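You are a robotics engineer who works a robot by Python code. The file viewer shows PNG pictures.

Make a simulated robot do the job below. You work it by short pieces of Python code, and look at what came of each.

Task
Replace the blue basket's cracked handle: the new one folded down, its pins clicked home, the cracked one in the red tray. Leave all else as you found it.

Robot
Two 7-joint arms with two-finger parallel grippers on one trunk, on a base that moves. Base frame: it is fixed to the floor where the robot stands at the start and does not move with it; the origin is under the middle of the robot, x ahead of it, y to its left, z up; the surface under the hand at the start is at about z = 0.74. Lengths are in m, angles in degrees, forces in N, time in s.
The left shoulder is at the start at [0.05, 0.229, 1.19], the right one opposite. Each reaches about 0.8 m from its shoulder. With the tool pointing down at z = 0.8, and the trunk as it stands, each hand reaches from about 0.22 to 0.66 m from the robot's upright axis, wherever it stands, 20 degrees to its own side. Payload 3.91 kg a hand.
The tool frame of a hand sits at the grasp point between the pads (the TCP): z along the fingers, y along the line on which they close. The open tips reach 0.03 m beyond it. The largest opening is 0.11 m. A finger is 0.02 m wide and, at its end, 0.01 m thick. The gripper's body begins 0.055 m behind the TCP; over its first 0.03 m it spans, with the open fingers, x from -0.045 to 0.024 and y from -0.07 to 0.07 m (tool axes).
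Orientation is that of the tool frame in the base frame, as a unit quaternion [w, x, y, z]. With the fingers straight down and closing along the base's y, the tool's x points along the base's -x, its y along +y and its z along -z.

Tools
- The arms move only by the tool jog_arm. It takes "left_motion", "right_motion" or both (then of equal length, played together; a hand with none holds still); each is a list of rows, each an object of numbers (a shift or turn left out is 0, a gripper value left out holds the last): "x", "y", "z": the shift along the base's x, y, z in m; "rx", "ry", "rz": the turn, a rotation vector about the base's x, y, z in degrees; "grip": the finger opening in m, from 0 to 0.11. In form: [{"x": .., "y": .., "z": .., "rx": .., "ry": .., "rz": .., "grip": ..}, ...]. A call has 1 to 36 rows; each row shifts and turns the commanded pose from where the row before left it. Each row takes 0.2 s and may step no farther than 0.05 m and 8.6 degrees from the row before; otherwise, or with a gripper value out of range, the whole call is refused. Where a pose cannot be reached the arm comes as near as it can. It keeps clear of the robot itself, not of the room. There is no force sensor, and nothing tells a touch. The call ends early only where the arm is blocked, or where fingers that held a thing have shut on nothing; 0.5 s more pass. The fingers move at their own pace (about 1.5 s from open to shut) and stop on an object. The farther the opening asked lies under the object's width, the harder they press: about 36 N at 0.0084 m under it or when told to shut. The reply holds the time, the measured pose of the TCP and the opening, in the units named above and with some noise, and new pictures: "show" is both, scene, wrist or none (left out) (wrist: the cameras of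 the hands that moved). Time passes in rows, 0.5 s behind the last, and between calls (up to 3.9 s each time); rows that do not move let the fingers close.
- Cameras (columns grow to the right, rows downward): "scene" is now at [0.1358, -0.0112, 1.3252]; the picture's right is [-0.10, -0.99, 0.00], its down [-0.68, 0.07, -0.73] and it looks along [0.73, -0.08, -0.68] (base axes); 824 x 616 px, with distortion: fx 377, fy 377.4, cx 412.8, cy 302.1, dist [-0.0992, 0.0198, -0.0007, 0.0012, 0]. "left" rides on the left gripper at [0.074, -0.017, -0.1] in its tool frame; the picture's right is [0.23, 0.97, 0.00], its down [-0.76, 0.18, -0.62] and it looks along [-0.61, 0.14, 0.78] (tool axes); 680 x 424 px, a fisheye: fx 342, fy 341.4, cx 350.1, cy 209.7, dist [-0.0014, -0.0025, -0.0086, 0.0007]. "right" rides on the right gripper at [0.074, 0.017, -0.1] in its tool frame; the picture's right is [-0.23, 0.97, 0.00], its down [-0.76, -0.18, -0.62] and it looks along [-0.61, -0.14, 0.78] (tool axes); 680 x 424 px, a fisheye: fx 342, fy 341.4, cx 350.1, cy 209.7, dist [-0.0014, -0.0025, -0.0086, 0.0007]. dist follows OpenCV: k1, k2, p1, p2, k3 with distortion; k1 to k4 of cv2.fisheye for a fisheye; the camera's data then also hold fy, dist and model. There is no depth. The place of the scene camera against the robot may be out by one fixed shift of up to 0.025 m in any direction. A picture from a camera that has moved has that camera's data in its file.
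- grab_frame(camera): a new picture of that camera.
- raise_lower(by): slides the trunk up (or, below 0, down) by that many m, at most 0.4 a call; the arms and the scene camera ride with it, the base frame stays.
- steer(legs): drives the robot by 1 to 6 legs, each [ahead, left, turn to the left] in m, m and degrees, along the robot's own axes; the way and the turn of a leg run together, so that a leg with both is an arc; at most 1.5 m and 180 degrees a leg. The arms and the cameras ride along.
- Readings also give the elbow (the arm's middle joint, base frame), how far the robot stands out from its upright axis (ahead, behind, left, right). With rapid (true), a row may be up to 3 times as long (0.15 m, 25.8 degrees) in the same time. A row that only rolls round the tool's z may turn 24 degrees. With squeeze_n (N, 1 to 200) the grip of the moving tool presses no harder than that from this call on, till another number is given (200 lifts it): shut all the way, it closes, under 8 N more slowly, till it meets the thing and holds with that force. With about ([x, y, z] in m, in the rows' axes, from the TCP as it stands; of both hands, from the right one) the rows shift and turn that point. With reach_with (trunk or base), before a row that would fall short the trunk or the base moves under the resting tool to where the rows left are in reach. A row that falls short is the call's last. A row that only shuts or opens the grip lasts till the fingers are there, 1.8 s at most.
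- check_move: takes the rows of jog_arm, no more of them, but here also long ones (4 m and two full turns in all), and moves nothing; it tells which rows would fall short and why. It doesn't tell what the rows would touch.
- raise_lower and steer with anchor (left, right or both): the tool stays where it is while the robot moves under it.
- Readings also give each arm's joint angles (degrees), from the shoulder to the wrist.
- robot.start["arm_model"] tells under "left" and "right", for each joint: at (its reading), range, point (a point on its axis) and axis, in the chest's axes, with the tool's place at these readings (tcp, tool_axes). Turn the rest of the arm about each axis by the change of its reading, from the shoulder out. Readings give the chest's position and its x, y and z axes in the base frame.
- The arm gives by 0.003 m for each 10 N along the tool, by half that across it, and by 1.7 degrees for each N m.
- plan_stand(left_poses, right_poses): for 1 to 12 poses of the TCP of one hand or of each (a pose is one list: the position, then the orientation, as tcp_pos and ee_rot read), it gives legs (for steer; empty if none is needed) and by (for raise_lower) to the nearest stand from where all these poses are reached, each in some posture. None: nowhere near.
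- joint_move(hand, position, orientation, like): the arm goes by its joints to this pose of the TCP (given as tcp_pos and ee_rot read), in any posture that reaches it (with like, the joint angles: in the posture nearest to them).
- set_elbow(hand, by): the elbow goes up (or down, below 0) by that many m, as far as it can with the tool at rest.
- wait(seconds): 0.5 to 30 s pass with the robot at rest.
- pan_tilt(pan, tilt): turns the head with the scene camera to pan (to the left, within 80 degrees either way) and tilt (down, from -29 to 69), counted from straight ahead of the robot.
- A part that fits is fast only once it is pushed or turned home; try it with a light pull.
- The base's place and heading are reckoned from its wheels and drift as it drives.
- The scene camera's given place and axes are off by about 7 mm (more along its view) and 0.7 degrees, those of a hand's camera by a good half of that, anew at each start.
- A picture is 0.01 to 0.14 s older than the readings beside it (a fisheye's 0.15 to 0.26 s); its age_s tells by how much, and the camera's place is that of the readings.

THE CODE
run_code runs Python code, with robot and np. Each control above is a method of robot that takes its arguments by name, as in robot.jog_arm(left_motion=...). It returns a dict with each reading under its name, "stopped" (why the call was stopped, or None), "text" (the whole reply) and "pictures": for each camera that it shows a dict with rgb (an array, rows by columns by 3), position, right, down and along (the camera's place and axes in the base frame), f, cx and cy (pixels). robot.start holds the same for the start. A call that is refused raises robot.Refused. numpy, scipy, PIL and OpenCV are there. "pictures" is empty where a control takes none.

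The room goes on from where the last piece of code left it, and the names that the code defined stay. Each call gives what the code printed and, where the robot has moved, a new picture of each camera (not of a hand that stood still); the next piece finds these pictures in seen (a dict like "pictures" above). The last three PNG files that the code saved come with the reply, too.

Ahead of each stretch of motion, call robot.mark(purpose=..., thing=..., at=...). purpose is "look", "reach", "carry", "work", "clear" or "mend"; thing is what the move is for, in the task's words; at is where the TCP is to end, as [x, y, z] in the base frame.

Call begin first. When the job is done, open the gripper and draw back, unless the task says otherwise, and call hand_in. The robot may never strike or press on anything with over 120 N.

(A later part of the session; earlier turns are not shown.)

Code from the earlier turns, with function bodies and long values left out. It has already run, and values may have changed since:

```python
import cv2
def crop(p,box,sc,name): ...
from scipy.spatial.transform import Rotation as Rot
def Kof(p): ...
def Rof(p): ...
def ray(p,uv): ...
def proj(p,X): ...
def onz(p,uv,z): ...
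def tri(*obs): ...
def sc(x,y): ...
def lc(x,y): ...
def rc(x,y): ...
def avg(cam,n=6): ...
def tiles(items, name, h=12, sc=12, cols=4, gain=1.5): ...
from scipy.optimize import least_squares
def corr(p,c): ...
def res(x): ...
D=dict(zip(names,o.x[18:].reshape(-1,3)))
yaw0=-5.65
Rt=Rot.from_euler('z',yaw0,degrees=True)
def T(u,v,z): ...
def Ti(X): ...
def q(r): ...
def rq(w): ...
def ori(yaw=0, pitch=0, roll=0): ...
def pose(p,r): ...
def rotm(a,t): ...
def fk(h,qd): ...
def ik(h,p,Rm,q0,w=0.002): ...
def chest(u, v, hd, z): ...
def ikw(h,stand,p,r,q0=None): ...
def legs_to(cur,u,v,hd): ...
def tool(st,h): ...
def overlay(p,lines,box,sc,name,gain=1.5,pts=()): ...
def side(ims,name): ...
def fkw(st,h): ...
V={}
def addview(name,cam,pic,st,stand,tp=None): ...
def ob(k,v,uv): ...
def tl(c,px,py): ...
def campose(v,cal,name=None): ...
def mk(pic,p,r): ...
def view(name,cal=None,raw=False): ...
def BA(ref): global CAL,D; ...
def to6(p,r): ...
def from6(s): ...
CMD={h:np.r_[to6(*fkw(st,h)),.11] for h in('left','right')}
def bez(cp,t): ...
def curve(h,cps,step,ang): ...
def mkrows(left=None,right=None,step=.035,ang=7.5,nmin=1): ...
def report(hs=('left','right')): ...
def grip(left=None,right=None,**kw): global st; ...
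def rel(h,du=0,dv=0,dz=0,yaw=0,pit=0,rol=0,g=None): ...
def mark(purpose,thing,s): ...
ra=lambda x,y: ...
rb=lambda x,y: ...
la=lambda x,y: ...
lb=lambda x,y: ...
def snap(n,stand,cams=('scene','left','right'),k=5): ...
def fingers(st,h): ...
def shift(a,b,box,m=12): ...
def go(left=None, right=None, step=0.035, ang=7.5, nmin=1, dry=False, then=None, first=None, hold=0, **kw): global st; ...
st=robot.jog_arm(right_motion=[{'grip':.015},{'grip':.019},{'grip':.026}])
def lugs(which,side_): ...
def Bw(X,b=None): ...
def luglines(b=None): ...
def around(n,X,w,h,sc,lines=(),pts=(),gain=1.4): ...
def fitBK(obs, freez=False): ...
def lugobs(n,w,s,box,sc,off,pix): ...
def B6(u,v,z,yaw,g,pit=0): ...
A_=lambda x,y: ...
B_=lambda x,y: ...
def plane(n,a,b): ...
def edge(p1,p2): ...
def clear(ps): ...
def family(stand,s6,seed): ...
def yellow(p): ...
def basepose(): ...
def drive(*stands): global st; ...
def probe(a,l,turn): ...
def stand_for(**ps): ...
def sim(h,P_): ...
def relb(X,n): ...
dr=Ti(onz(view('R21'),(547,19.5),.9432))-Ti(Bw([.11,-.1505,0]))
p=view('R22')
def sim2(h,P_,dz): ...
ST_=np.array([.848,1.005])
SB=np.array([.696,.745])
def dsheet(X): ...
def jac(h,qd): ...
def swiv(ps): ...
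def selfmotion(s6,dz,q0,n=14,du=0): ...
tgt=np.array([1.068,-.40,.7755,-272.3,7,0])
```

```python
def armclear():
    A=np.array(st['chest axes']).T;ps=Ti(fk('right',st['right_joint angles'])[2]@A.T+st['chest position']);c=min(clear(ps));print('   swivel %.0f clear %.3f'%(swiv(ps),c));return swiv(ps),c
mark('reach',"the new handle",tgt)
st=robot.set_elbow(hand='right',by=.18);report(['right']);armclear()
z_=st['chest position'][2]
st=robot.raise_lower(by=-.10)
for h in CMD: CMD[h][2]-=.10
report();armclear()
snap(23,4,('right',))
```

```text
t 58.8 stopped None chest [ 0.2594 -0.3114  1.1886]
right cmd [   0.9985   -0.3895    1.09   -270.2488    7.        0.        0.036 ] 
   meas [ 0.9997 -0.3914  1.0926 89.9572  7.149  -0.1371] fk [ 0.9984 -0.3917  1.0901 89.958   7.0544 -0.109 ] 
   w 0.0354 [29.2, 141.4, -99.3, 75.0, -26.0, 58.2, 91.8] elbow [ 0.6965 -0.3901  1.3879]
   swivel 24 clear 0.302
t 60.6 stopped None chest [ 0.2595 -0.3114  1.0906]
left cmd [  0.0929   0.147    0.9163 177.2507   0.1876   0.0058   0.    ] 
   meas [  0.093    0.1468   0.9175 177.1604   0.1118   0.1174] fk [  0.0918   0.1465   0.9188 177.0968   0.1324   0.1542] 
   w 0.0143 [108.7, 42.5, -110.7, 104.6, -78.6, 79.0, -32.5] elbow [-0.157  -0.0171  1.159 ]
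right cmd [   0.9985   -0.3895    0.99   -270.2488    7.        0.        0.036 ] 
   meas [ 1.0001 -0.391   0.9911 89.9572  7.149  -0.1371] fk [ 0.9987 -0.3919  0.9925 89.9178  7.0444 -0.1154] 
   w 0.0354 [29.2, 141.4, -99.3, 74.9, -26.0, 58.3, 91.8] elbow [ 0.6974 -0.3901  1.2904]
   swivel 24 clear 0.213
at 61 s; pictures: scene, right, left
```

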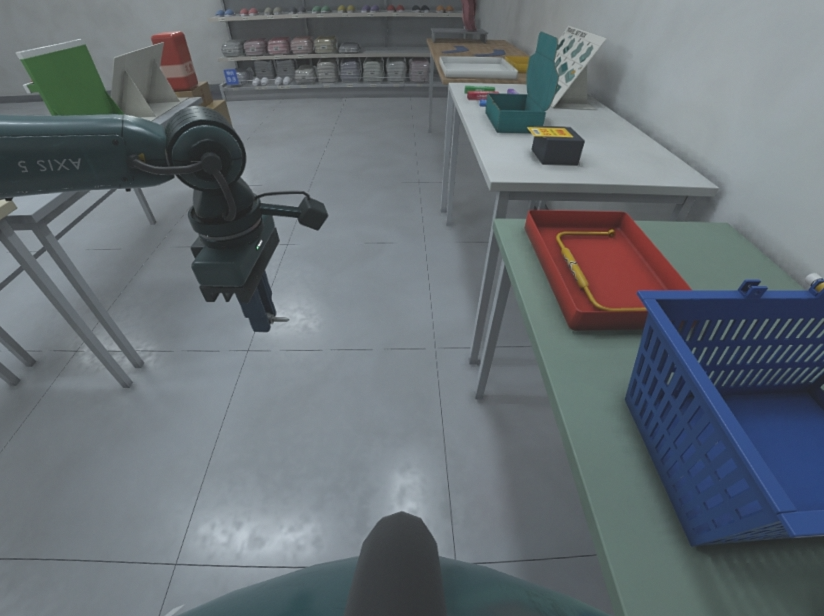

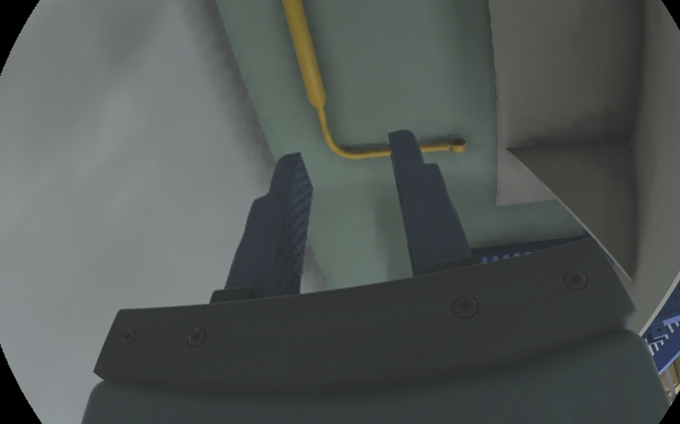

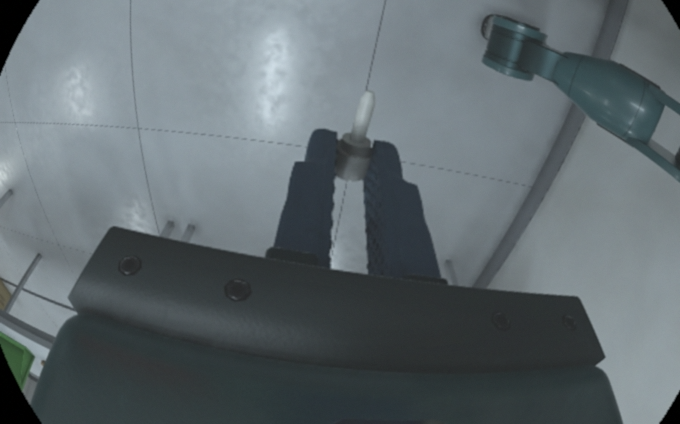

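```python
def gripaxis(n,rows,z,x0=250,x1=420):
    p=view(n);Y=yellow(p);o=[]
    for y in rows:
        c=Y[y,x0:x1];t=c.max()*.5+np.median(c)*.5;i=np.where(c>t)[0];a,b_=i[0],i[-1]
        xa=x0+a-(c[a]-t)/(c[a]-c[a-1]);xb=x0+b_+(c[b_]-t)/(c[b_]-c[b_+1]);A,B=Ti(onz(p,(xa,y),z)),Ti(onz(p,(xb,y),z));o.append(np.r_[(A+B)[:2]/2,abs(A[0]-B[0])])
    o=np.array(o);k=np.polyfit(o[:,1],o[:,0],1);print('axis u at v=-.405: %.4f yaw %.2f width %.4f'%(np.polyval(k,-.405),-np.degrees(np.arctan(k[0])),o[:,2].mean()));return k
gripaxis('R23',range(3,90,8),.752,250,380);print('end',Ti(onz(view('R23'),(319.5,109),.752)),'eye',Ti(onz(view('R23'),(458.5,146.5),.752)))
go(right=[[1.05,-.40,.95,-272,7,0,.036],[1.068,-.403,.885,-272,7,0,.036]],step=.03);armclear()
snap(24,4,('right',))
```

```text
axis u at v=-.405: 1.0712 yaw -1.87 width 0.0173
end [ 1.0737 -0.3395  0.752 ] eye [ 0.9312 -0.2702  0.752 ]
t 62.2 stopped None chest [ 0.2595 -0.3114  1.0906]
right cmd [   1.068   -0.403    0.885 -272.       7.       0.       0.036] 
   meas [ 1.0709 -0.4042  0.8841 88.101   6.8104  0.0609] fk [ 1.0705 -0.4046  0.8858 88.1794  6.9838 -0.089 ] 
   w 0.0354 [43.7, 118.6, -114.8, 47.9, -22.8, 58.8, 87.3] elbow [ 0.7673 -0.3763  1.1783]
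   swivel 21 clear 0.145
at 62 s; pictures: scene, right
```

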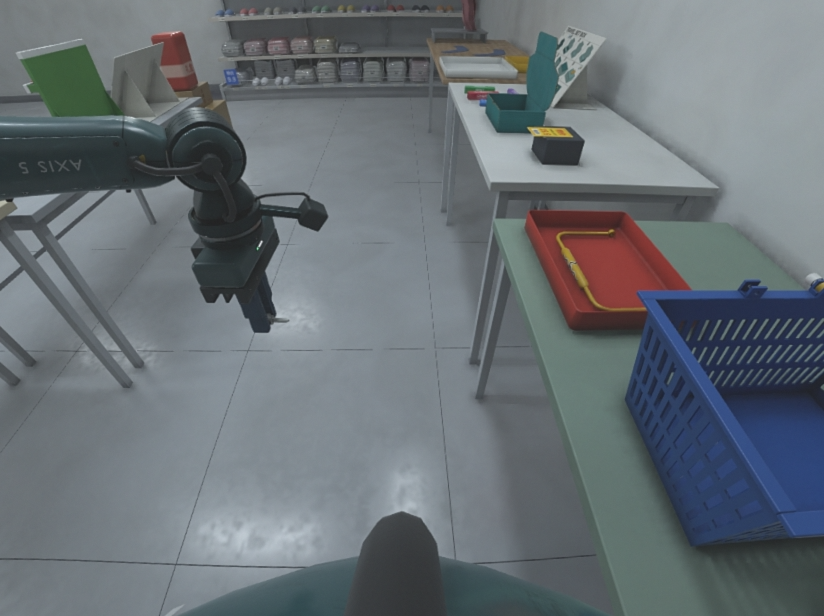

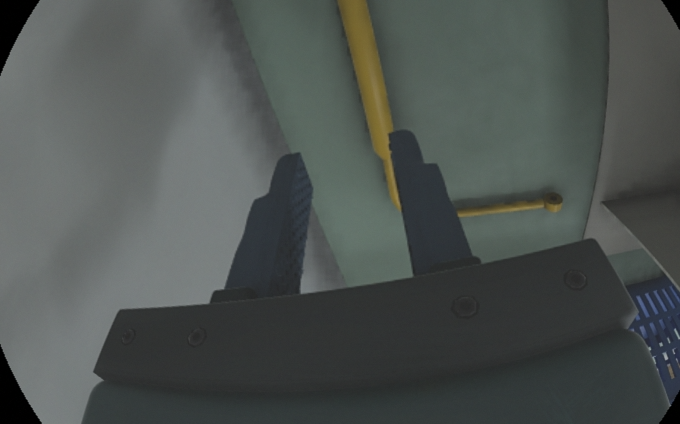

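```python
gripaxis('R24',range(3,120,8),.752,290,440);X,e=tri((view('R24'),(553.5,202)),(view('R23'),(458.5,146.5)),(view('R22'),(446.5,110)));print('eye',Ti(X),e)
go(right=[1.0665,-.405,.808,-272,7,0,.031],step=.025);armclear()
snap(25,4,('right',))
gripaxis('R25',range(30,126,8),.752,270,400)
```

```text
axis u at v=-.405: 1.0712 yaw -1.92 width 0.0168
eye [ 0.9319 -0.2715  0.7516] [0.0006 0.0014 0.001 ]
t 63.6 stopped None chest [ 0.2596 -0.3115  1.0906]
right cmd [   1.0665   -0.405     0.808  -272.        7.        0.        0.031 ] 
   meas [ 1.0666 -0.409   0.8095 88.101   6.8104  0.0609] fk [ 1.0674 -0.4088  0.8104 88.2188  6.9005 -0.138 ] 
   w 0.0327 [56.5, 112.2, -131.1, 45.0, -19.1, 52.3, 84.9] elbow [ 0.7806 -0.3708  1.1367]
   swivel 17 clear 0.096
axis u at v=-.405: 1.0726 yaw -2.25 width 0.0169
at 64 s; pictures: scene, right
```

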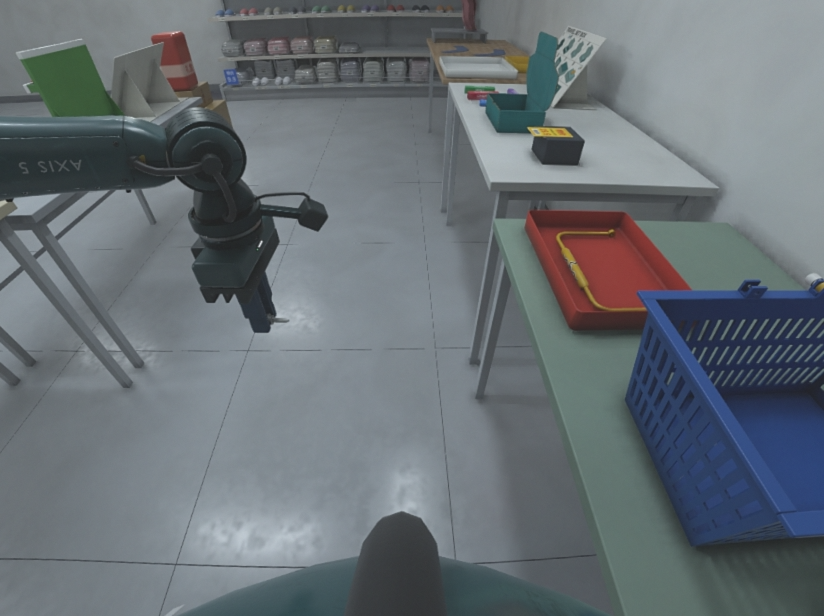

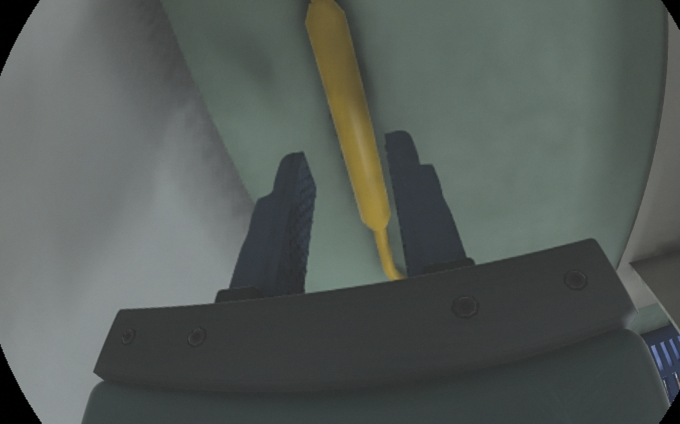

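```python
gripaxis('R15',range(30,60,4),.9425,250,400);gripaxis('R16',range(40,60,4),.9425,250,400)
gripaxis('R25',range(30,200,8),.752,270,400)
print(Ti(onz(view('R25'),(379.5,231),.752)),Ti(onz(view('R25'),(325,17),.752)),Ti(onz(view('R25'),(375,215),.752)))
print(Ti(onz(view('R15'),(375.5,234.5),.9425)),Ti(onz(view('R15'),(315.5,18),.9425)),Ti(onz(view('R15'),(371,221),.9425)))
side([overlay(view('R25'),fingers(st,'right'),(270,0,440,290),3.5,None),overlay(view('R15'),[],(270,0,440,290),3.5,None)],'a.png')
```

```text
axis u at v=-.405: 0.5508 yaw -1.90 width 0.0168
axis u at v=-.405: 0.5529 yaw -1.56 width 0.0171
axis u at v=-.405: 1.0721 yaw -1.50 width 0.0170
[ 1.0739 -0.3388  0.752 ] [ 1.0697 -0.467   0.752 ] [ 1.0739 -0.3521  0.752 ]
[ 0.566  -0.0489  0.9425] [0.5673 0.0771 0.9425] [ 0.5656 -0.0378  0.9425]
at 64 s; pictures: a.png
```

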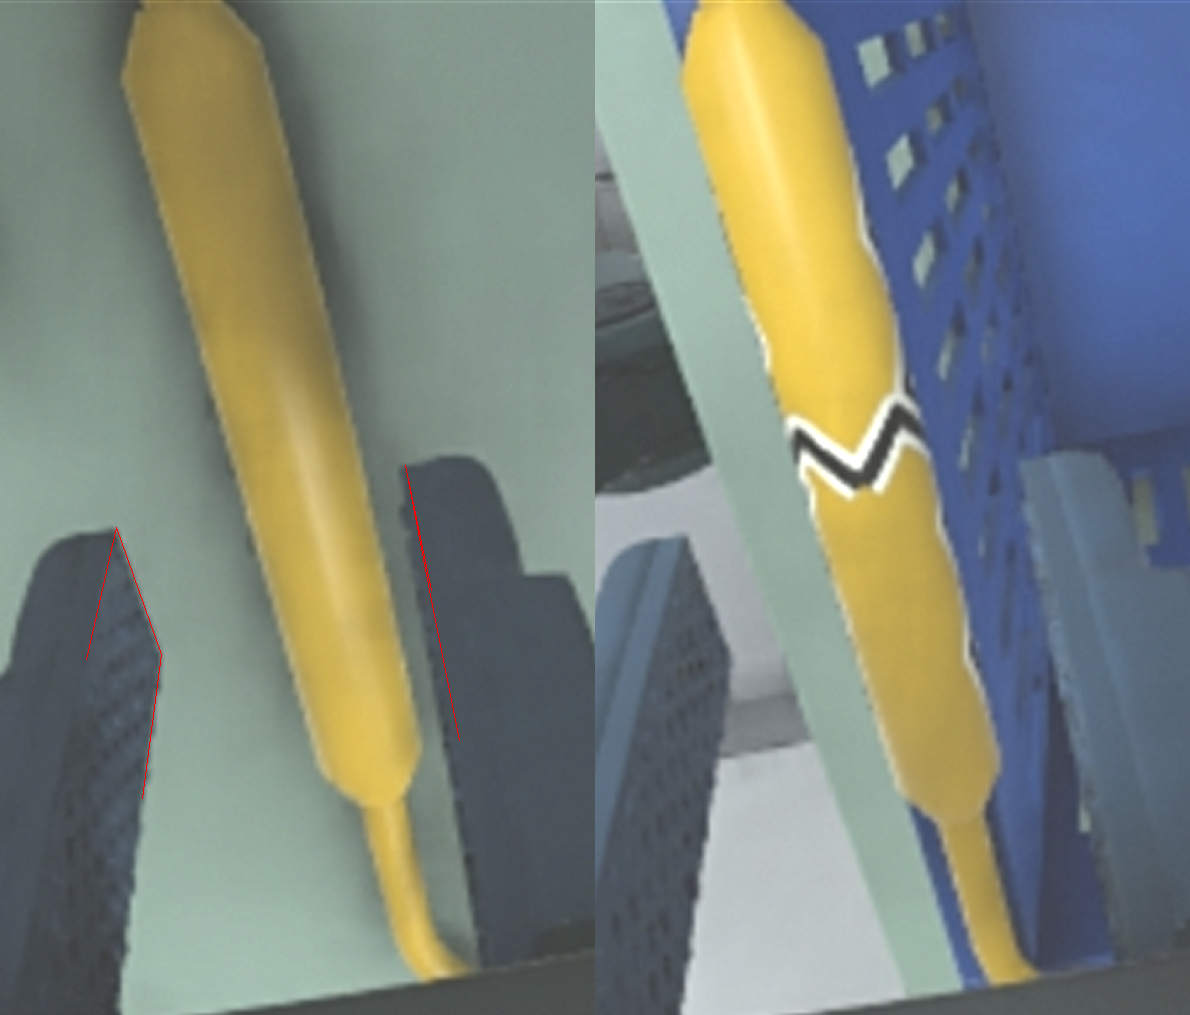

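```python
go(right=[1.0685,-.404,.776,-272,7,0,.031],step=.012,hold=1);sw,c=armclear()
snap(26,4,('right',));gripaxis('R26',range(40,126,8),.7535,270,400)
grip(right=0);armclear()
snap(27,4,('right',));newgp=to6(*fkw(st,'right'))
side([overlay(view('R27'),[],(270,0,440,290),3.5,None),overlay(view('R16'),[],(270,0,440,290),3.5,None)],'a.png')
```

```text
t 64.9 stopped None chest [ 0.2595 -0.3115  1.0906]
right cmd [   1.0685   -0.404     0.776  -272.        7.        0.        0.031 ] 
   meas [ 1.0685 -0.4056  0.7767 88.0914  6.8157 -0.1019] fk [ 1.0689 -0.4066  0.7784 88.1021  6.9414 -0.0572] 
   w 0.0327 [66.9, 108.6, -143.1, 40.8, -16.4, 51.0, 83.6] elbow [ 0.7846 -0.366   1.1081]
   swivel 15 clear 0.074
axis u at v=-.405: 1.0727 yaw -3.59 width 0.0167
t 65.6 stopped None chest [ 0.2596 -0.3114  1.0906]
right cmd [   1.0685   -0.404     0.776  -272.        7.        0.        0.    ] 
   meas [ 1.0681 -0.406   0.7758 88.0914  6.8157 -0.1019] fk [ 1.0686 -0.4061  0.7781 88.0965  6.7945 -0.1363] 
   w 0.0169 [66.8, 108.5, -143.1, 40.8, -16.4, 51.1, 83.7] elbow [ 0.7876 -0.3638  1.108 ]
   swivel 15 clear 0.074
at 66 s; pictures: scene, right, a.png
```

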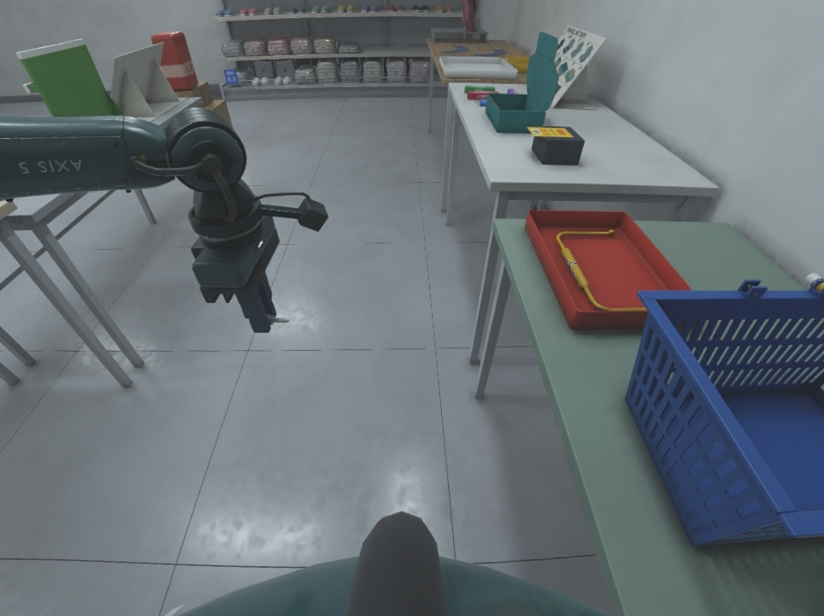

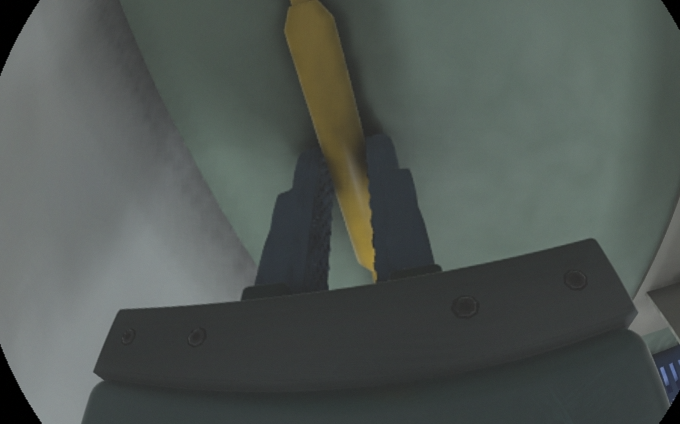

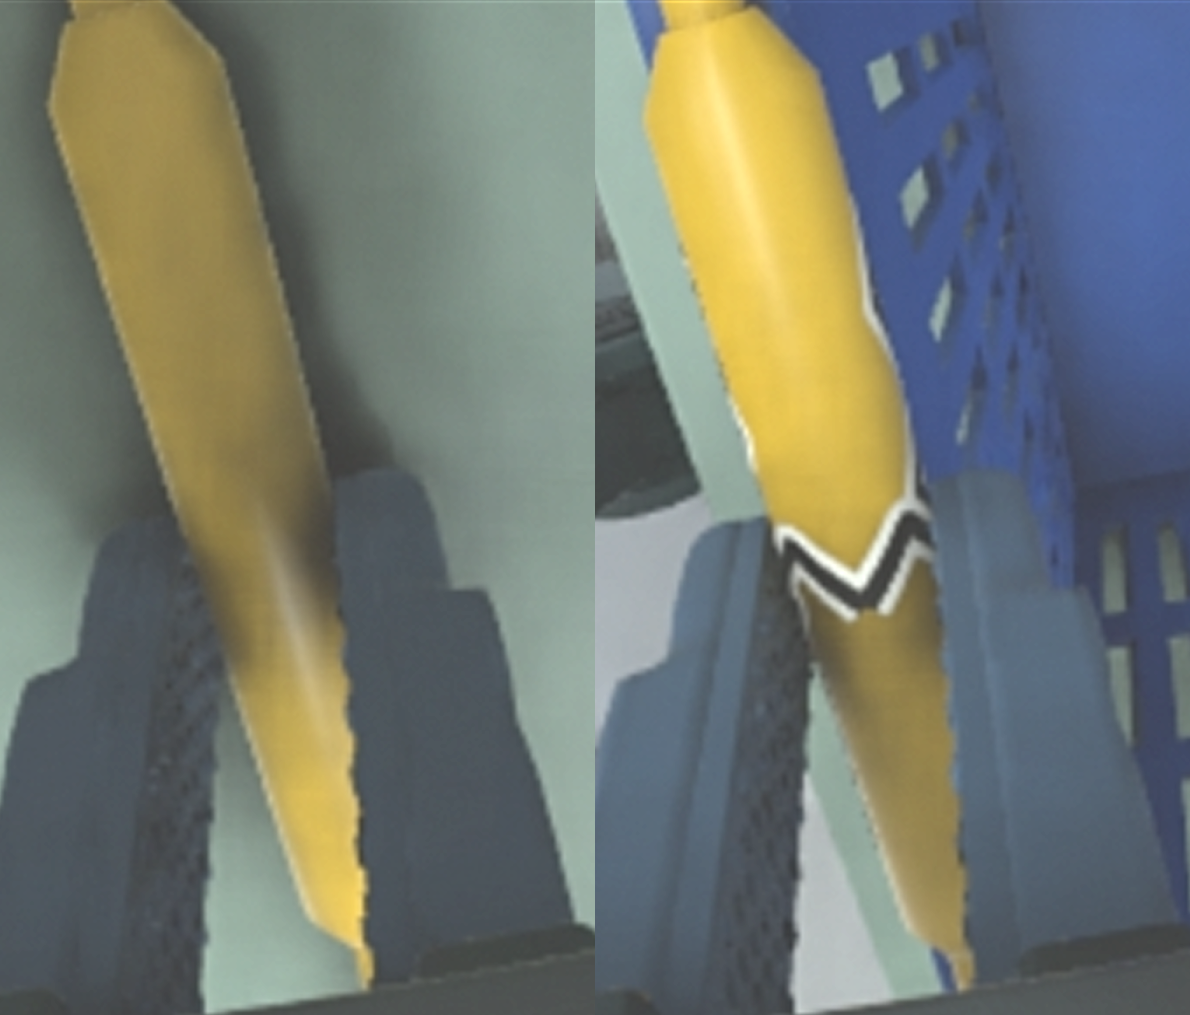

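```python
mark('carry',"the new handle",[.57,.019,.966])
go(right=[[1.068,-.404,.90,-272,7,0,0],[1.045,-.40,.99,-272,7,0,0]],step=.03);armclear()
assert st['right_gripper_width']>.014
st=robot.raise_lower(by=.10)
for h in CMD: CMD[h][2]+=.10
report();armclear()
snap(28,4,('right',));print(shift(V['R27']['pic'],V['R28']['pic'],(280,13,345,60)))
cp=[[.85,-.38,1.10,-215,4,7,0],[.68,-.2,1.09,-140,-8,6,0],[.50,.02,1.07,-65,-8,-4,0],[.275,.008,1.05,-2.5,0,-7,0]]
e=go(right=cp,dry=True,step=.04,ang=8.3);sim('right',e['right'][::3])
```

```text
t 67.8 stopped None chest [ 0.2605 -0.3102  1.0889]
right cmd [   1.045   -0.4      0.99  -272.       7.       0.       0.   ] 
   meas [ 1.0407 -0.4043  0.9919 88.2589  6.8945 -0.0081] fk [ 1.0429 -0.4017  0.9916 88.197   6.9124 -0.1328] 
   w 0.0168 [31.1, 132.5, -101.5, 57.9, -23.3, 65.4, 89.0] elbow [ 0.7305 -0.38    1.2513]
   swivel 23 clear 0.219
t 69.5 stopped None chest [ 0.2592 -0.3116  1.189 ]
left cmd [  0.0929   0.147    1.0163 177.2507   0.1876   0.0058   0.    ] 
   meas [  0.0916   0.1465   1.0171 177.1603   0.1146   0.0028] fk [  0.0915   0.1468   1.0155 177.19     0.1204   0.1609] 
   w 0.0143 [108.3, 42.5, -110.5, 104.5, -78.9, 79.0, -32.4] elbow [-0.1555 -0.0175  1.2586]
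right cmd [   1.045   -0.4      1.09  -272.       7.       0.       0.   ] 
   meas [ 1.0426 -0.4022  1.0905 88.0963  6.8938 -0.0179] fk [ 1.0415 -0.4028  1.0897 88.1671  6.8872 -0.0656] 
   w 0.0168 [31.8, 132.5, -101.3, 58.1, -24.2, 65.3, 89.5] elbow [ 0.7296 -0.3824  1.3536]
   swivel 24 clear 0.312
[ 9.8698 -1.0726  0.4314]
CHECK: right hand would fall short: row 11, 12, 13, 14, 15, 16, 17, 18, 19, 20, 21, 22, 23, 24, 25, 26, 27, 28, 29, 30, 31, 32, 33, 34 (row 11: joint 1, 2 at its end (1 is at the shoulder); short by 0.029 m and 8.0 degrees; another posture of the arm reaches the last pose; with reach_with the robot looks for a place from which the rows are in reach) {'right': 34}
[   1.045   -0.4      1.09  -272.       7.   ] [  32.  132. -101.   57.  -24.   66.   90.] 0.000 elbow [ 0.73  -0.381  1.35 ] [0.313 0.335]
[   0.979   -0.386    1.093 -251.645    5.621] [ 33. 145. -98.  79. -29.  60.  76.] 0.000 elbow [ 0.681 -0.408  1.391] [0.298 0.369]
[   0.907   -0.356    1.094 -227.175    3.49 ] [ -16.  146. -110.   99.   37.   57.    7.] 0.000 elbow [ 0.681 -0.216  1.428] [0.282 0.397]
[   0.839   -0.316    1.093 -202.679    1.228] [ -56.  146. -110.  115.   68.   82.  -41.] 0.000 elbow [ 0.685 -0.074  1.331] [0.278 0.333]
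[   0.774   -0.27     1.091 -178.164   -0.903] [ -65.  146. -110.  123.   69.  100.  -74.] 0.012 elbow [ 0.686 -0.055  1.299] [0.271 0.313]
[   0.711   -0.219    1.087 -153.635   -2.721] [ -65.  146. -108.  135.   69.  110. -109.] 0.028 elbow [ 0.686 -0.055  1.299] [0.26 0.31]
[   0.648   -0.167    1.083 -129.096   -4.088] [ -65.  146. -100.  143.   65.  114. -140.] 0.048 elbow [ 0.687 -0.054  1.296] [0.239 0.298]
[   0.583   -0.116    1.078 -104.553   -4.891] [ 68. 105. -49. 143. -61.  95.  55.] 0.008 elbow [ 0.791 -0.333  1.226] [0.259 0.228]
[  0.517  -0.07    1.072 -80.015  -5.029] [ 53.  69. -29. 143. -71. 111.  61.] 0.003 elbow [ 0.779 -0.171  1.13 ] [0.226 0.143]
[  0.447  -0.03    1.066 -55.492  -4.409] [ 65.  49. -47. 137. -79. 114.  50.] 0.000 elbow [ 0.72  -0.075  1.112] [0.288 0.192]
[  0.371  -0.002   1.059 -31.001  -2.934] [ 71.  32. -58. 127. -84. 114.  32.] 0.000 elbow [ 0.648 -0.013  1.112] [0.369 0.276]
[ 0.289  0.008  1.051 -6.565 -0.505] [ 79.  18. -70. 115. -85. 108.  12.] 0.000 elbow [0.575 0.026 1.141] [0.451 0.362]
at 70 s; pictures: scene, right, left
```

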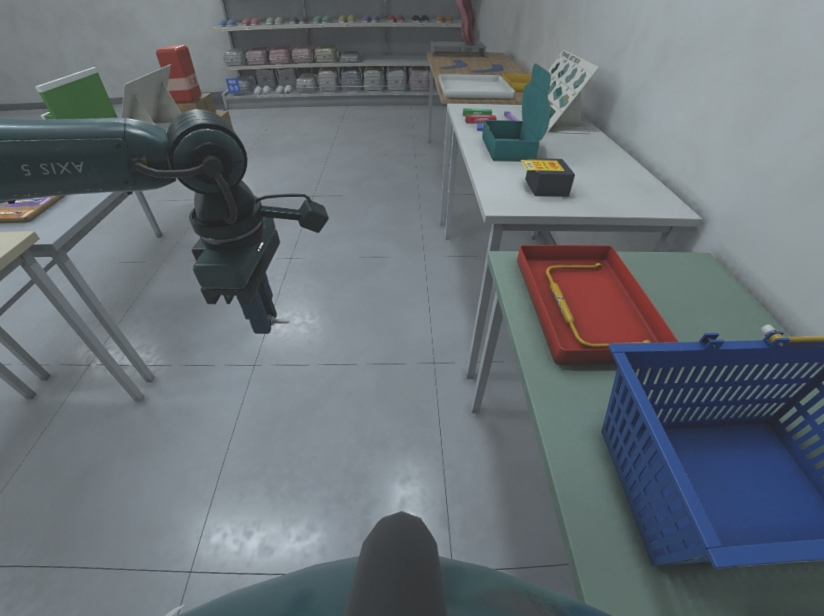

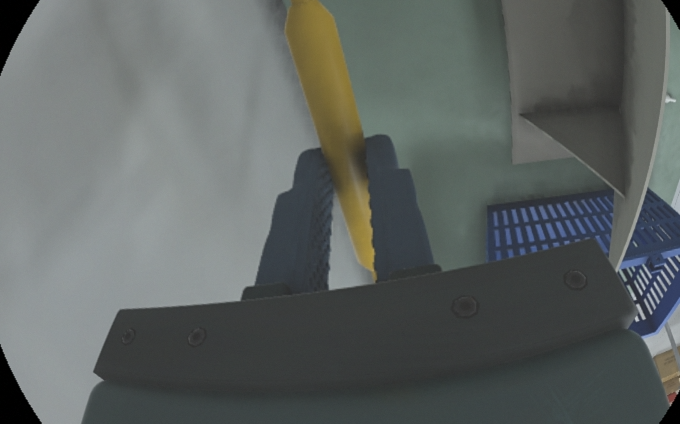

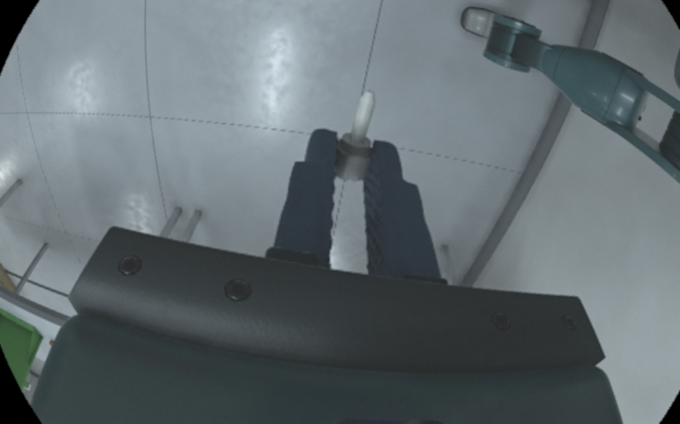

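```python
st=robot.set_elbow(hand='right',by=-.155);report(['right']);armclear()
cp=[[1.02,-.2,1.09,-215,4,7,0],[.92,.12,1.07,-140,-8,6,0],[.52,.22,1.05,-65,-8,-4,0],[.28,.008,1.035,-2.5,0,-7,0]]
e=go(right=cp,dry=True,step=.045,ang=8.3);sim('right',e['right'][::3])
```

```text
t 71.6 stopped None chest [ 0.259  -0.3117  1.1895]
right cmd [   1.045   -0.4      1.09  -272.       7.       0.       0.   ] 
   meas [ 1.0417 -0.4039  1.0911 88.0915  6.9773 -0.0966] fk [ 1.0413 -0.4033  1.0905 88.1377  6.9476 -0.1352] 
   w 0.0168 [87.9, 129.9, -71.2, 58.1, -100.1, 98.6, 106.9] elbow [ 0.7359 -0.4606  1.2028]
   swivel 105 clear 0.219
CHECK: every row is in reach {'right': 34}
[   1.045   -0.4      1.09  -272.       7.   ] [  88.  129.  -71.   57. -100.   98.  107.] 0.000 elbow [ 0.736 -0.457  1.203] [0.221 0.218]
[   1.033   -0.327    1.089 -251.645    5.621] [ 89. 126. -72.  65. -97. 100.  98.] 0.000 elbow [ 0.746 -0.445  1.2  ] [0.218 0.214]
[   1.007   -0.238    1.086 -227.175    3.49 ] [ 89. 121. -73.  73. -94. 101.  87.] 0.000 elbow [ 0.761 -0.42   1.197] [0.216 0.209]
[   0.969   -0.153    1.083 -202.679    1.228] [ 89. 114. -74.  80. -91. 101.  77.] 0.000 elbow [ 0.776 -0.388  1.196] [0.215 0.204]
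[   0.918   -0.075    1.078 -178.164   -0.903] [ 89. 107. -75.  86. -88. 101.  66.] 0.000 elbow [ 0.79  -0.349  1.196] [0.213 0.199]
[   0.854   -0.007    1.072 -153.635   -2.721] [ 89.  98. -76.  91. -86. 100.  55.] 0.000 elbow [ 0.798 -0.304  1.195] [0.212 0.196]
[   0.779    0.047    1.067 -129.096   -4.088] [ 88.  89. -76.  96. -85. 100.  45.] 0.000 elbow [ 0.8   -0.253  1.193] [0.212 0.195]
[   0.693    0.086    1.06  -104.553   -4.891] [ 88.  78. -77. 100. -84.  99.  35.] 0.000 elbow [ 0.792 -0.198  1.191] [0.227 0.194]
[  0.599   0.107   1.054 -80.015  -5.029] [ 88.  67. -77. 104. -83.  99.  27.] 0.000 elbow [ 0.772 -0.139  1.188] [0.261 0.201]
[  0.498   0.106   1.048 -55.492  -4.409] [ 87.  54. -78. 108. -83.  98.  19.] 0.000 elbow [ 0.735 -0.079  1.185] [0.311 0.231]
[  0.396   0.079   1.042 -31.001  -2.934] [ 87.  39. -79. 111. -83.  98.  12.] 0.000 elbow [ 0.677 -0.022  1.182] [0.375 0.287]
[ 0.296  0.021  1.036 -6.565 -0.505] [ 87.  21. -81. 113. -82.  98.   7.] 0.000 elbow [0.594 0.023 1.179] [0.45  0.364]
at 72 s; pictures: scene
```

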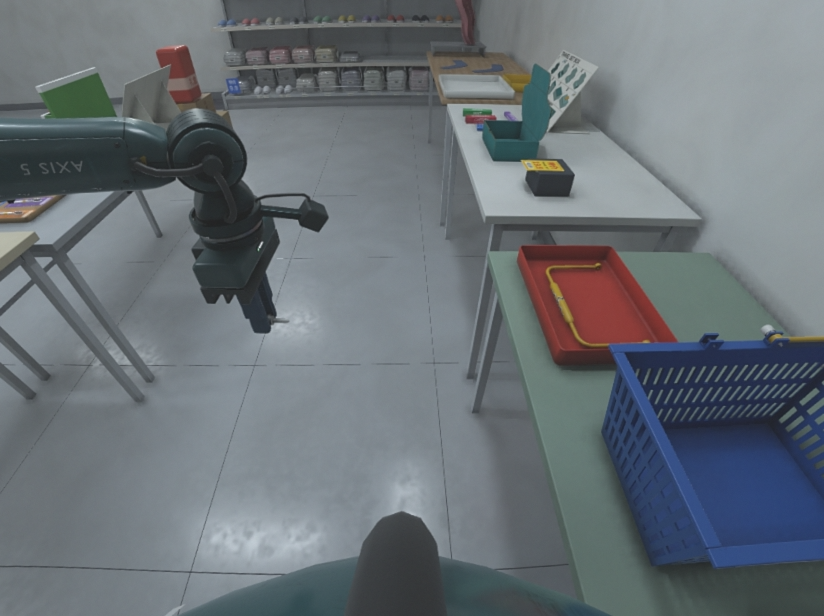

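```python
go(right=cp,step=.045,ang=8.3)
assert st['right_gripper_width']>.014
snap(29,4)
def drive(*stands):
    global st
    b0=basepose();cur=b0;lg=[]
    for s in stands: lg.append(legs_to(cur,*s));t=T(s[0],s[1],0);cur=[t[0],t[1],s[2]+yaw0]
    print('legs',lg);st=robot.steer(legs=lg);b1=basepose();dh=b1[2]-b0[2];Rz=Rot.from_euler('z',dh,degrees=True)
    for h in CMD:
        p,r=from6(CMD[h]);n=to6(Rz.apply(p-[b0[0],b0[1],0])+[b1[0],b1[1],0],Rz*r)
        n[3]+=360*round((CMD[h][3]+dh-n[3])/360);CMD[h][:6]=n
    report();print('heading',b1[2]-yaw0,st['stands out'])
    if st['stopped']: print(st['text']); raise RuntimeError('stopped')
drive((.208,-.12,88),(.208,-.01,25),(.256,.02,0))
snap(30,5)
```

```text
t 79.3 stopped None chest [ 0.2607 -0.3118  1.1879]
right cmd [ 0.28   0.008  1.035 -2.5    0.    -7.     0.   ] 
   meas [ 0.2762  0.0067  1.0331 -2.2605 -0.2518 -7.0032] fk [ 0.2771  0.0056  1.0338 -2.1933 -0.1918 -7.0538] 
   w 0.0168 [86.6, 17.3, -80.2, 113.4, -82.4, 98.6, 7.3] elbow [0.5712 0.0299 1.1715]
legs [[0.18986415399137963, 0.0591059946832295, -0.12843021627324447], [0.09651661779930344, 0.06388295573680206, -62.99999999999999], [0.05378101368694448, 0.019050542608012613, -25.0]]
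t 85.2 stopped None chest [0.2529 0.016  1.1874]
left cmd [ 0.7081  0.193   1.0163 88.4105  0.0096 -0.1874  0.    ] 
   meas [ 0.7081  0.1941  1.0171 88.3559  0.0057 -0.1619] fk [ 0.7075  0.1929  1.0161 88.3478  0.0964 -0.1611] 
   w 0.0143 [108.7, 42.5, -110.6, 104.5, -78.5, 79.1, -32.5] elbow [0.5364 0.4382 1.2601]
right cmd [  0.5729   0.0031   1.035  -91.3314  -6.9986  -0.1424   0.    ] 
   meas [  0.572    0.008    1.0325 -91.0747  -7.1296  -0.2852] fk [  0.5709   0.0065   1.0327 -91.009   -7.0557  -0.3169] 
   w 0.0168 [86.7, 17.0, -80.4, 113.1, -82.4, 98.8, 7.3] elbow [ 0.6009 -0.2865  1.172 ]
heading -0.7117053451577737 [0.509, 0.295, 0.493, 0.356]
at 85 s; pictures: scene, right, left
```

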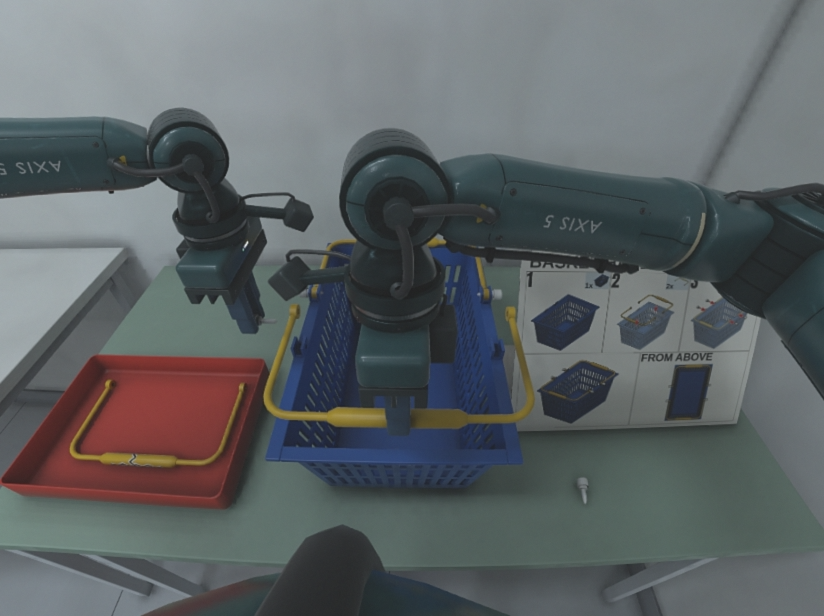

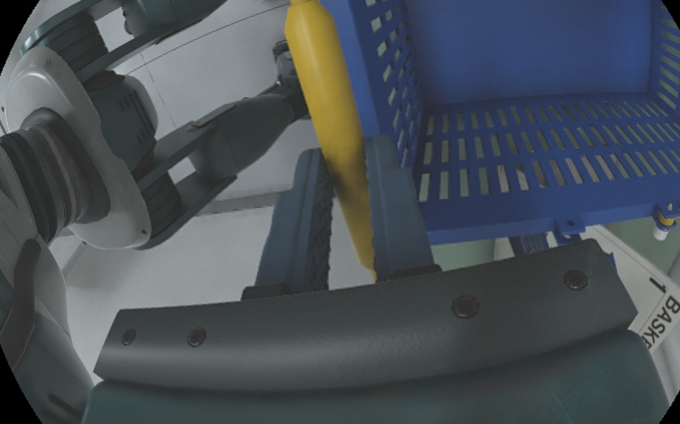

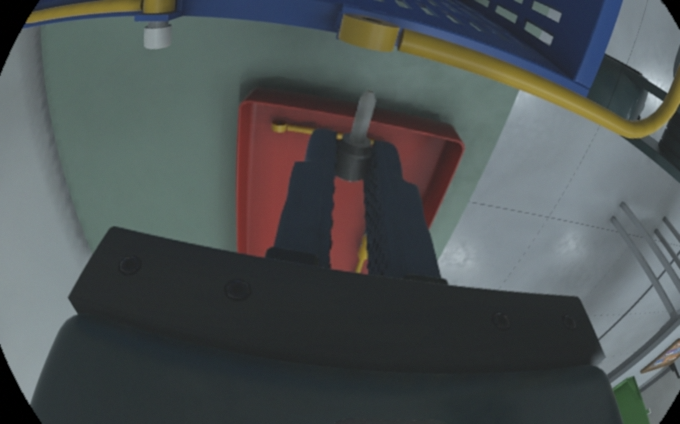

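```python
side([overlay(view(n),[],(325,75,395,190),5,None,1.7) for n in['L14','L19','L29','L30']],'a.png')
side([overlay(view('S30'),luglines(),(255,275,335,365),8,None,1.7),overlay(view('S30'),luglines(),(460,275,540,365),8,None,1.7)],'b.png')
side([overlay(view('L30'),luglines(),(120,0,200,60),6,None,1.7),overlay(view('R30'),luglines(),(540,190,680,250),6,None,1.7)],'c.png')
```

```text
at 85 s; pictures: a.png, b.png, c.png
```

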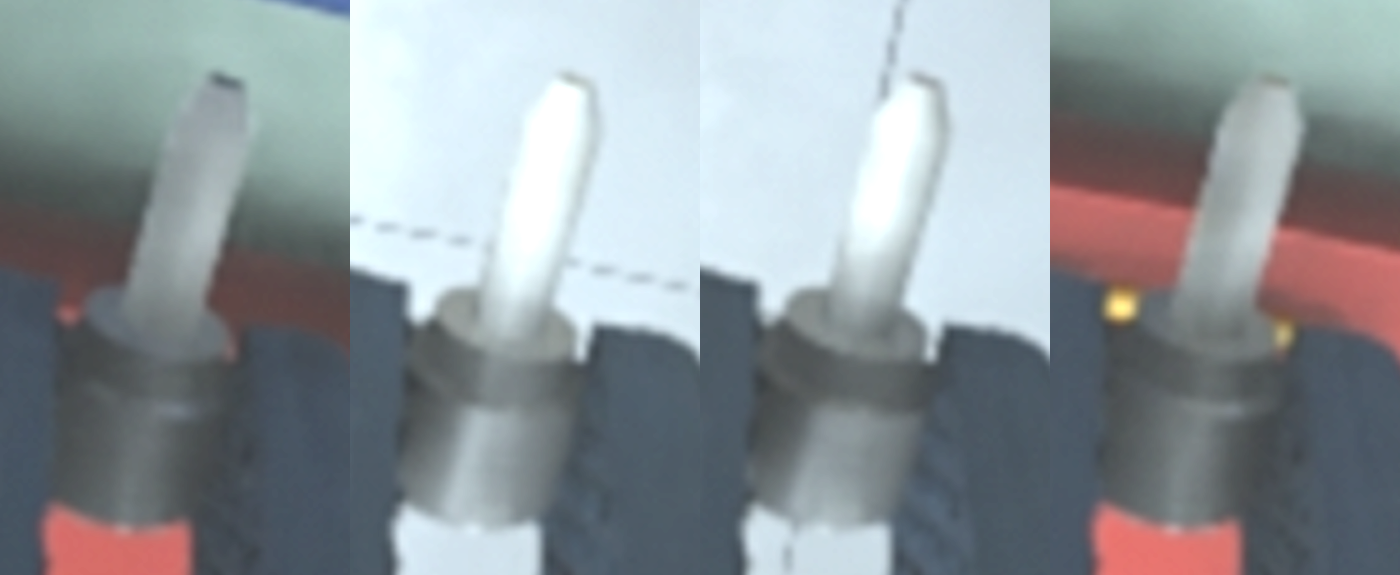

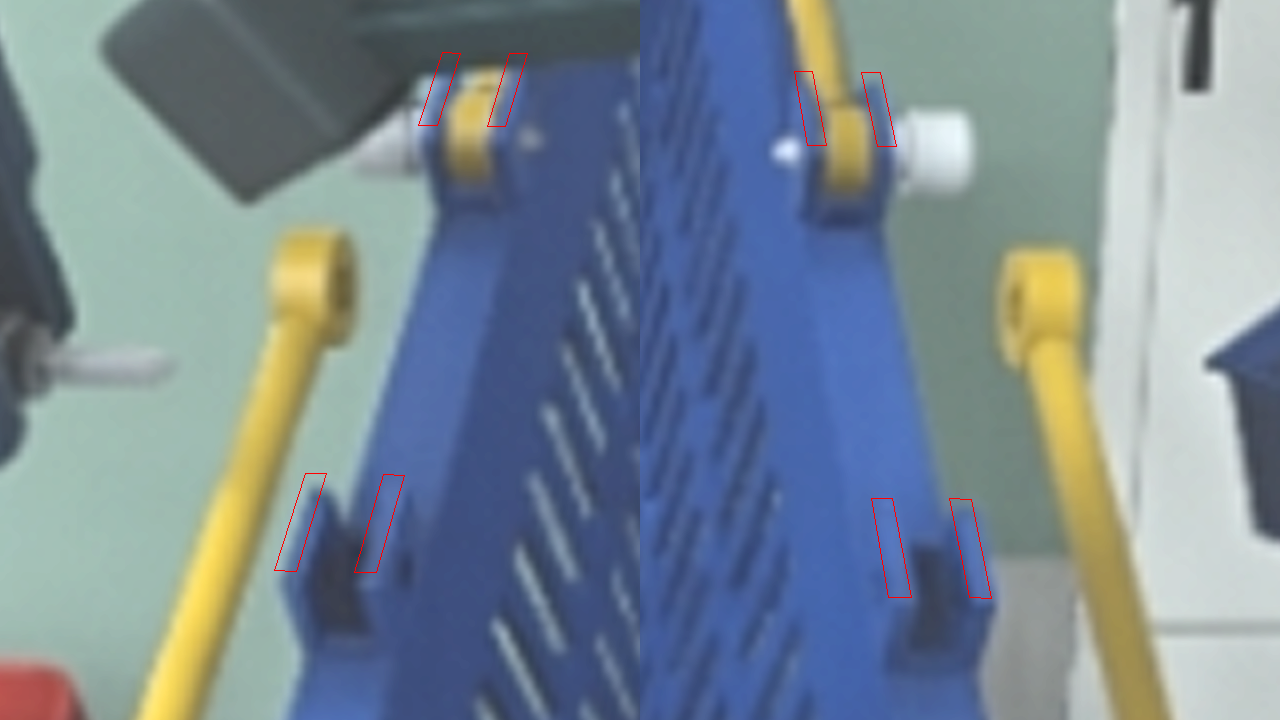

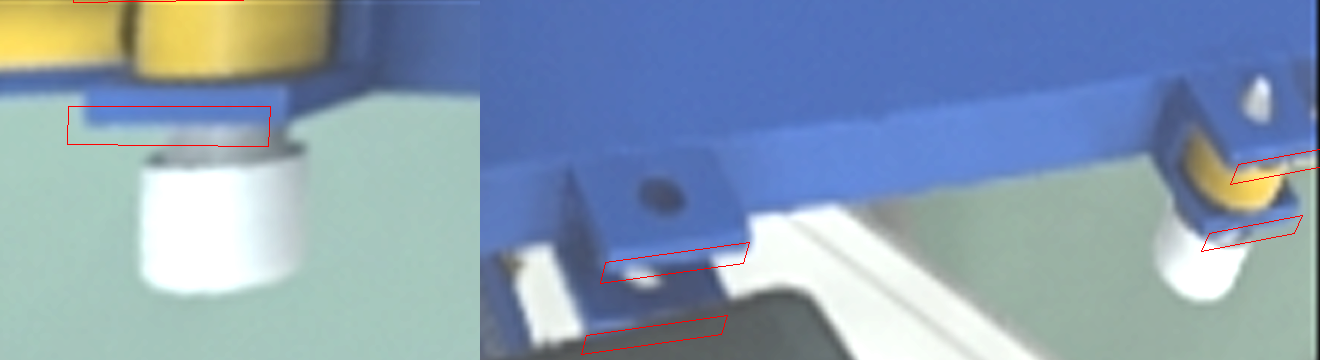

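```python
from scipy.ndimage import map_coordinates
from scipy.spatial import ConvexHull
BK0=np.array([.7093,.0173,.9432,-.3])
def inB(X,b): return Rot.from_euler('z',-b[3],degrees=True).apply(Ti(X)-b[:3])
DB={k:inB(D[k],BK0) for k in['pLh','pRh','pLt','pRt','fLh','fRh','fLt','fRt','rimL','rimR']}
def lugs(which,side_):
    s=1 if side_=='L' else -1;u0=0 if which=='n' else .110
    return np.array([[u0+du,s*v,.0098] for v in(.1226,.1260,.1360,.1394) for du in(-.0107,.0107)])
LEG=.142
def Hw(X,hp): return Rt.apply(Rot.from_euler('ZYX',hp[3:6],degrees=True).apply(X)+hp[:3])
def hcontour(p,hp,parts):
    out=[]  # (3D point in handle axes, outward pixel normal)
    for s,nm in((1,'L'),(-1,'R')):
        if 'eye'+nm in parts:
            a=np.linspace(0,2*np.pi,48,endpoint=False);X=np.array([[.0095*np.cos(t),s*.131+w,.0095*np.sin(t)] for w in(-.004,.004) for t in a])
            uv=proj(p,Hw(X,hp));hv=ConvexHull(uv).vertices;c=uv.mean(0);ld=proj(p,Hw([-.02,s*.131,0],hp))-c;ld/=np.linalg.norm(ld)
            per=np.linalg.norm(uv[hv]-uv[np.roll(hv,-1)],axis=1);cs=np.r_[0,np.cumsum(per)]
            for d in np.linspace(0,cs[-1],40,endpoint=False):
                k=np.searchsorted(cs,d,'right')-1;i,j=hv[k],hv[(k+1)%len(hv)];t=(d-cs[k])/per[k];e=(uv[j]-uv[i])/per[k];n=np.array([e[1],-e[0]]);m=uv[i]*(1-t)+uv[j]*t-c
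                if n@m<0:n=-n
                if m@ld/np.linalg.norm(m)<.6: out.append((X[i]*(1-t)+X[j]*t,n))
        segs=[]
        if 'leg'+nm in parts: segs+=[(np.array([u,s*.131,0]),np.array([1.,0,0])) for u in np.linspace(-.11,-.02,12)]
        if 'bar'+nm in parts: segs+=[(np.array([-LEG,s*v,0]),np.array([0,1.,0])) for v in np.linspace(.074,.10,5)]
        cam=Rot.from_euler('ZYX',hp[3:6],degrees=True).inv().apply(Ti(p['position'])-hp[:3])
        for X,t in segs:
            w=np.cross(t,X-cam);w/=np.linalg.norm(w)
            e=proj(p,Hw(X+t*.001,hp))-proj(p,Hw(X,hp));n=np.array([e[1],-e[0]])/np.linalg.norm(e)
            for sg in(-1,1):
                m=proj(p,Hw(X+sg*.004*w,hp))-proj(p,Hw(X,hp));out.append((X+sg*.004*w,n*np.sign(n@m)))
    return out
def fitH(hp,spec,rng=(5,3,2.5),prior=None):
    hp=np.array(hp,float);h0=hp.copy();vs={n:view(n) for n in spec}
    Ys={n:(lambda a:(a[...,0]-a[...,2])/(a.sum(2)+60))(vs[n]['rgb'].astype(float)) for n in spec}
    for R_ in rng:
        M={}
        for n,parts in spec.items():
            p=vs[n];rows=[];k=1 if n[0]=='S' else 2
            for X,nr in hcontour(p,hp,parts):
                uv=proj(p,Hw(X,hp));t=np.arange(-R_*k,R_*k+.01,.25);q_=uv+t[:,None]*nr
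                if q_.min()<0 or q_[:,0].max()>p['rgb'].shape[1]-1:continue
                y=map_coordinates(Ys[n],[q_[:,1],q_[:,0]],order=1);hi=y.max();i0=y.argmax();lo=y[i0:].min()
                if hi<.12 or hi-lo<.12:continue
                th=(hi+lo)/2;i=i0+np.argmax(y[i0:]<th);rows.append(np.r_[X,nr,uv+nr*(t[i-1]+.25*(y[i-1]-th)/(y[i-1]-y[i]))])
            M[n]=np.array(rows)
        sg=np.array([.01,.01,.01,2,3,2]) if prior is None else np.array(prior)
        def f(x): return np.concatenate([((proj(vs[n],Hw(m[:,:3],x))-m[:,5:7])*m[:,3:5]).sum(1)+x[6+i] for i,(n,m) in enumerate(M.items())]+[(x[:6]-h0)/sg])
        o=least_squares(f,np.r_[hp,np.zeros(len(M))],x_scale=[.001]*3+[.3]*3+[1]*len(M),loss='soft_l1',f_scale=.5);hp=o.x[:6]
    print('handle',hp,'bias',o.x[6:],'n',[len(m) for m in M.values()],'rms %.2f'%np.sqrt(np.mean(o.fun**2)),'eyes',Ti(Hw([0,.131,0],hp)),Ti(Hw([0,-.131,0],hp)));return hp
ALL=['eyeL','eyeR','legL','legR','barL','barR']
def hpts(n,hp,parts=ALL): return [Hw(X,hp) for X,_ in hcontour(view(n),hp,parts)]
def track(n0,uv,n1,guess,h=6):
    A=V[n0]['pic']['rgb'].astype(np.float32);B=V[n1]['pic']['rgb'].astype(np.float32)
    a=cv2.getRectSubPix(A,(2*h+1,2*h+1),tuple(map(float,uv)));g=np.round(guess);b_=cv2.getRectSubPix(B,(2*h+13,2*h+13),tuple(map(float,g)))
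    r=cv2.matchTemplate(b_,a,cv2.TM_CCOEFF_NORMED);_,mx,_,(x,y)=cv2.minMaxLoc(r[1:-1,1:-1]);x+=1;y+=1;sp=lambda a,b,c:(a-c)/(2*(a-2*b+c))
    return g+[x-6+sp(*r[y,x-1:x+2]),y-6+sp(*r[y-1:y+2,x])],mx
def sceneobs(n,keys=('fLt','fRt','fRh','fLh','rimL','rimR')):
    o=[]
    for k in keys:
        uv,mx=track('S3',proj(view('S3'),D[k]),n,proj(view(n),Bw(DB[k])))
        if mx>.88:o.append((n,DB[k],uv))
        else:print('skip',k,round(mx,2))
    return o
BK=fitBK(sceneobs('S30'))
eL,e=tri((view('S30'),(294.3,311)),(view('L30'),(369,34)));print(Ti(eL),e);eR=onz(view('S30'),(510.1,313.5),eL[2]);print(Ti(eR))
d=Ti(eL)-Ti(eR);hp=np.r_[Ti((eL+eR)/2),-np.degrees(np.arctan2(d[0],d[1])),0,0]
hp=fitH(hp,{'S30':ALL,'L30':['eyeL','legL']});h30=hp
overlay(view('S30'),[],(250,290,550,440),4.5,'a.png',pts=hpts('S30',hp))
overlay(view('L30'),luglines(),(320,0,680,150),4,'b.png',pts=hpts('L30',hp,['eyeL','legL','barL']))
```

```text
skip fLh 0.47
BK [ 0.7092  0.0134  0.9432 -0.5805] res [ 0.2  0.3 -0.2  0.1 -0.1  0.1  0.  -0.1  0.  -0.1  0. ]
[0.7128 0.1382 1.0066] [0.0006 0.0006]
[ 0.7091 -0.1258  1.0066]
handle [ 0.7107  0.0053  1.0092 -0.9701 -0.7677  1.0284] bias [-0.2041 -0.8976] n [100, 44] rms 0.54 eyes [0.7129 0.1362 1.0115] [ 0.7085 -0.1257  1.0068]
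at 85 s; pictures: a.png, b.png
```

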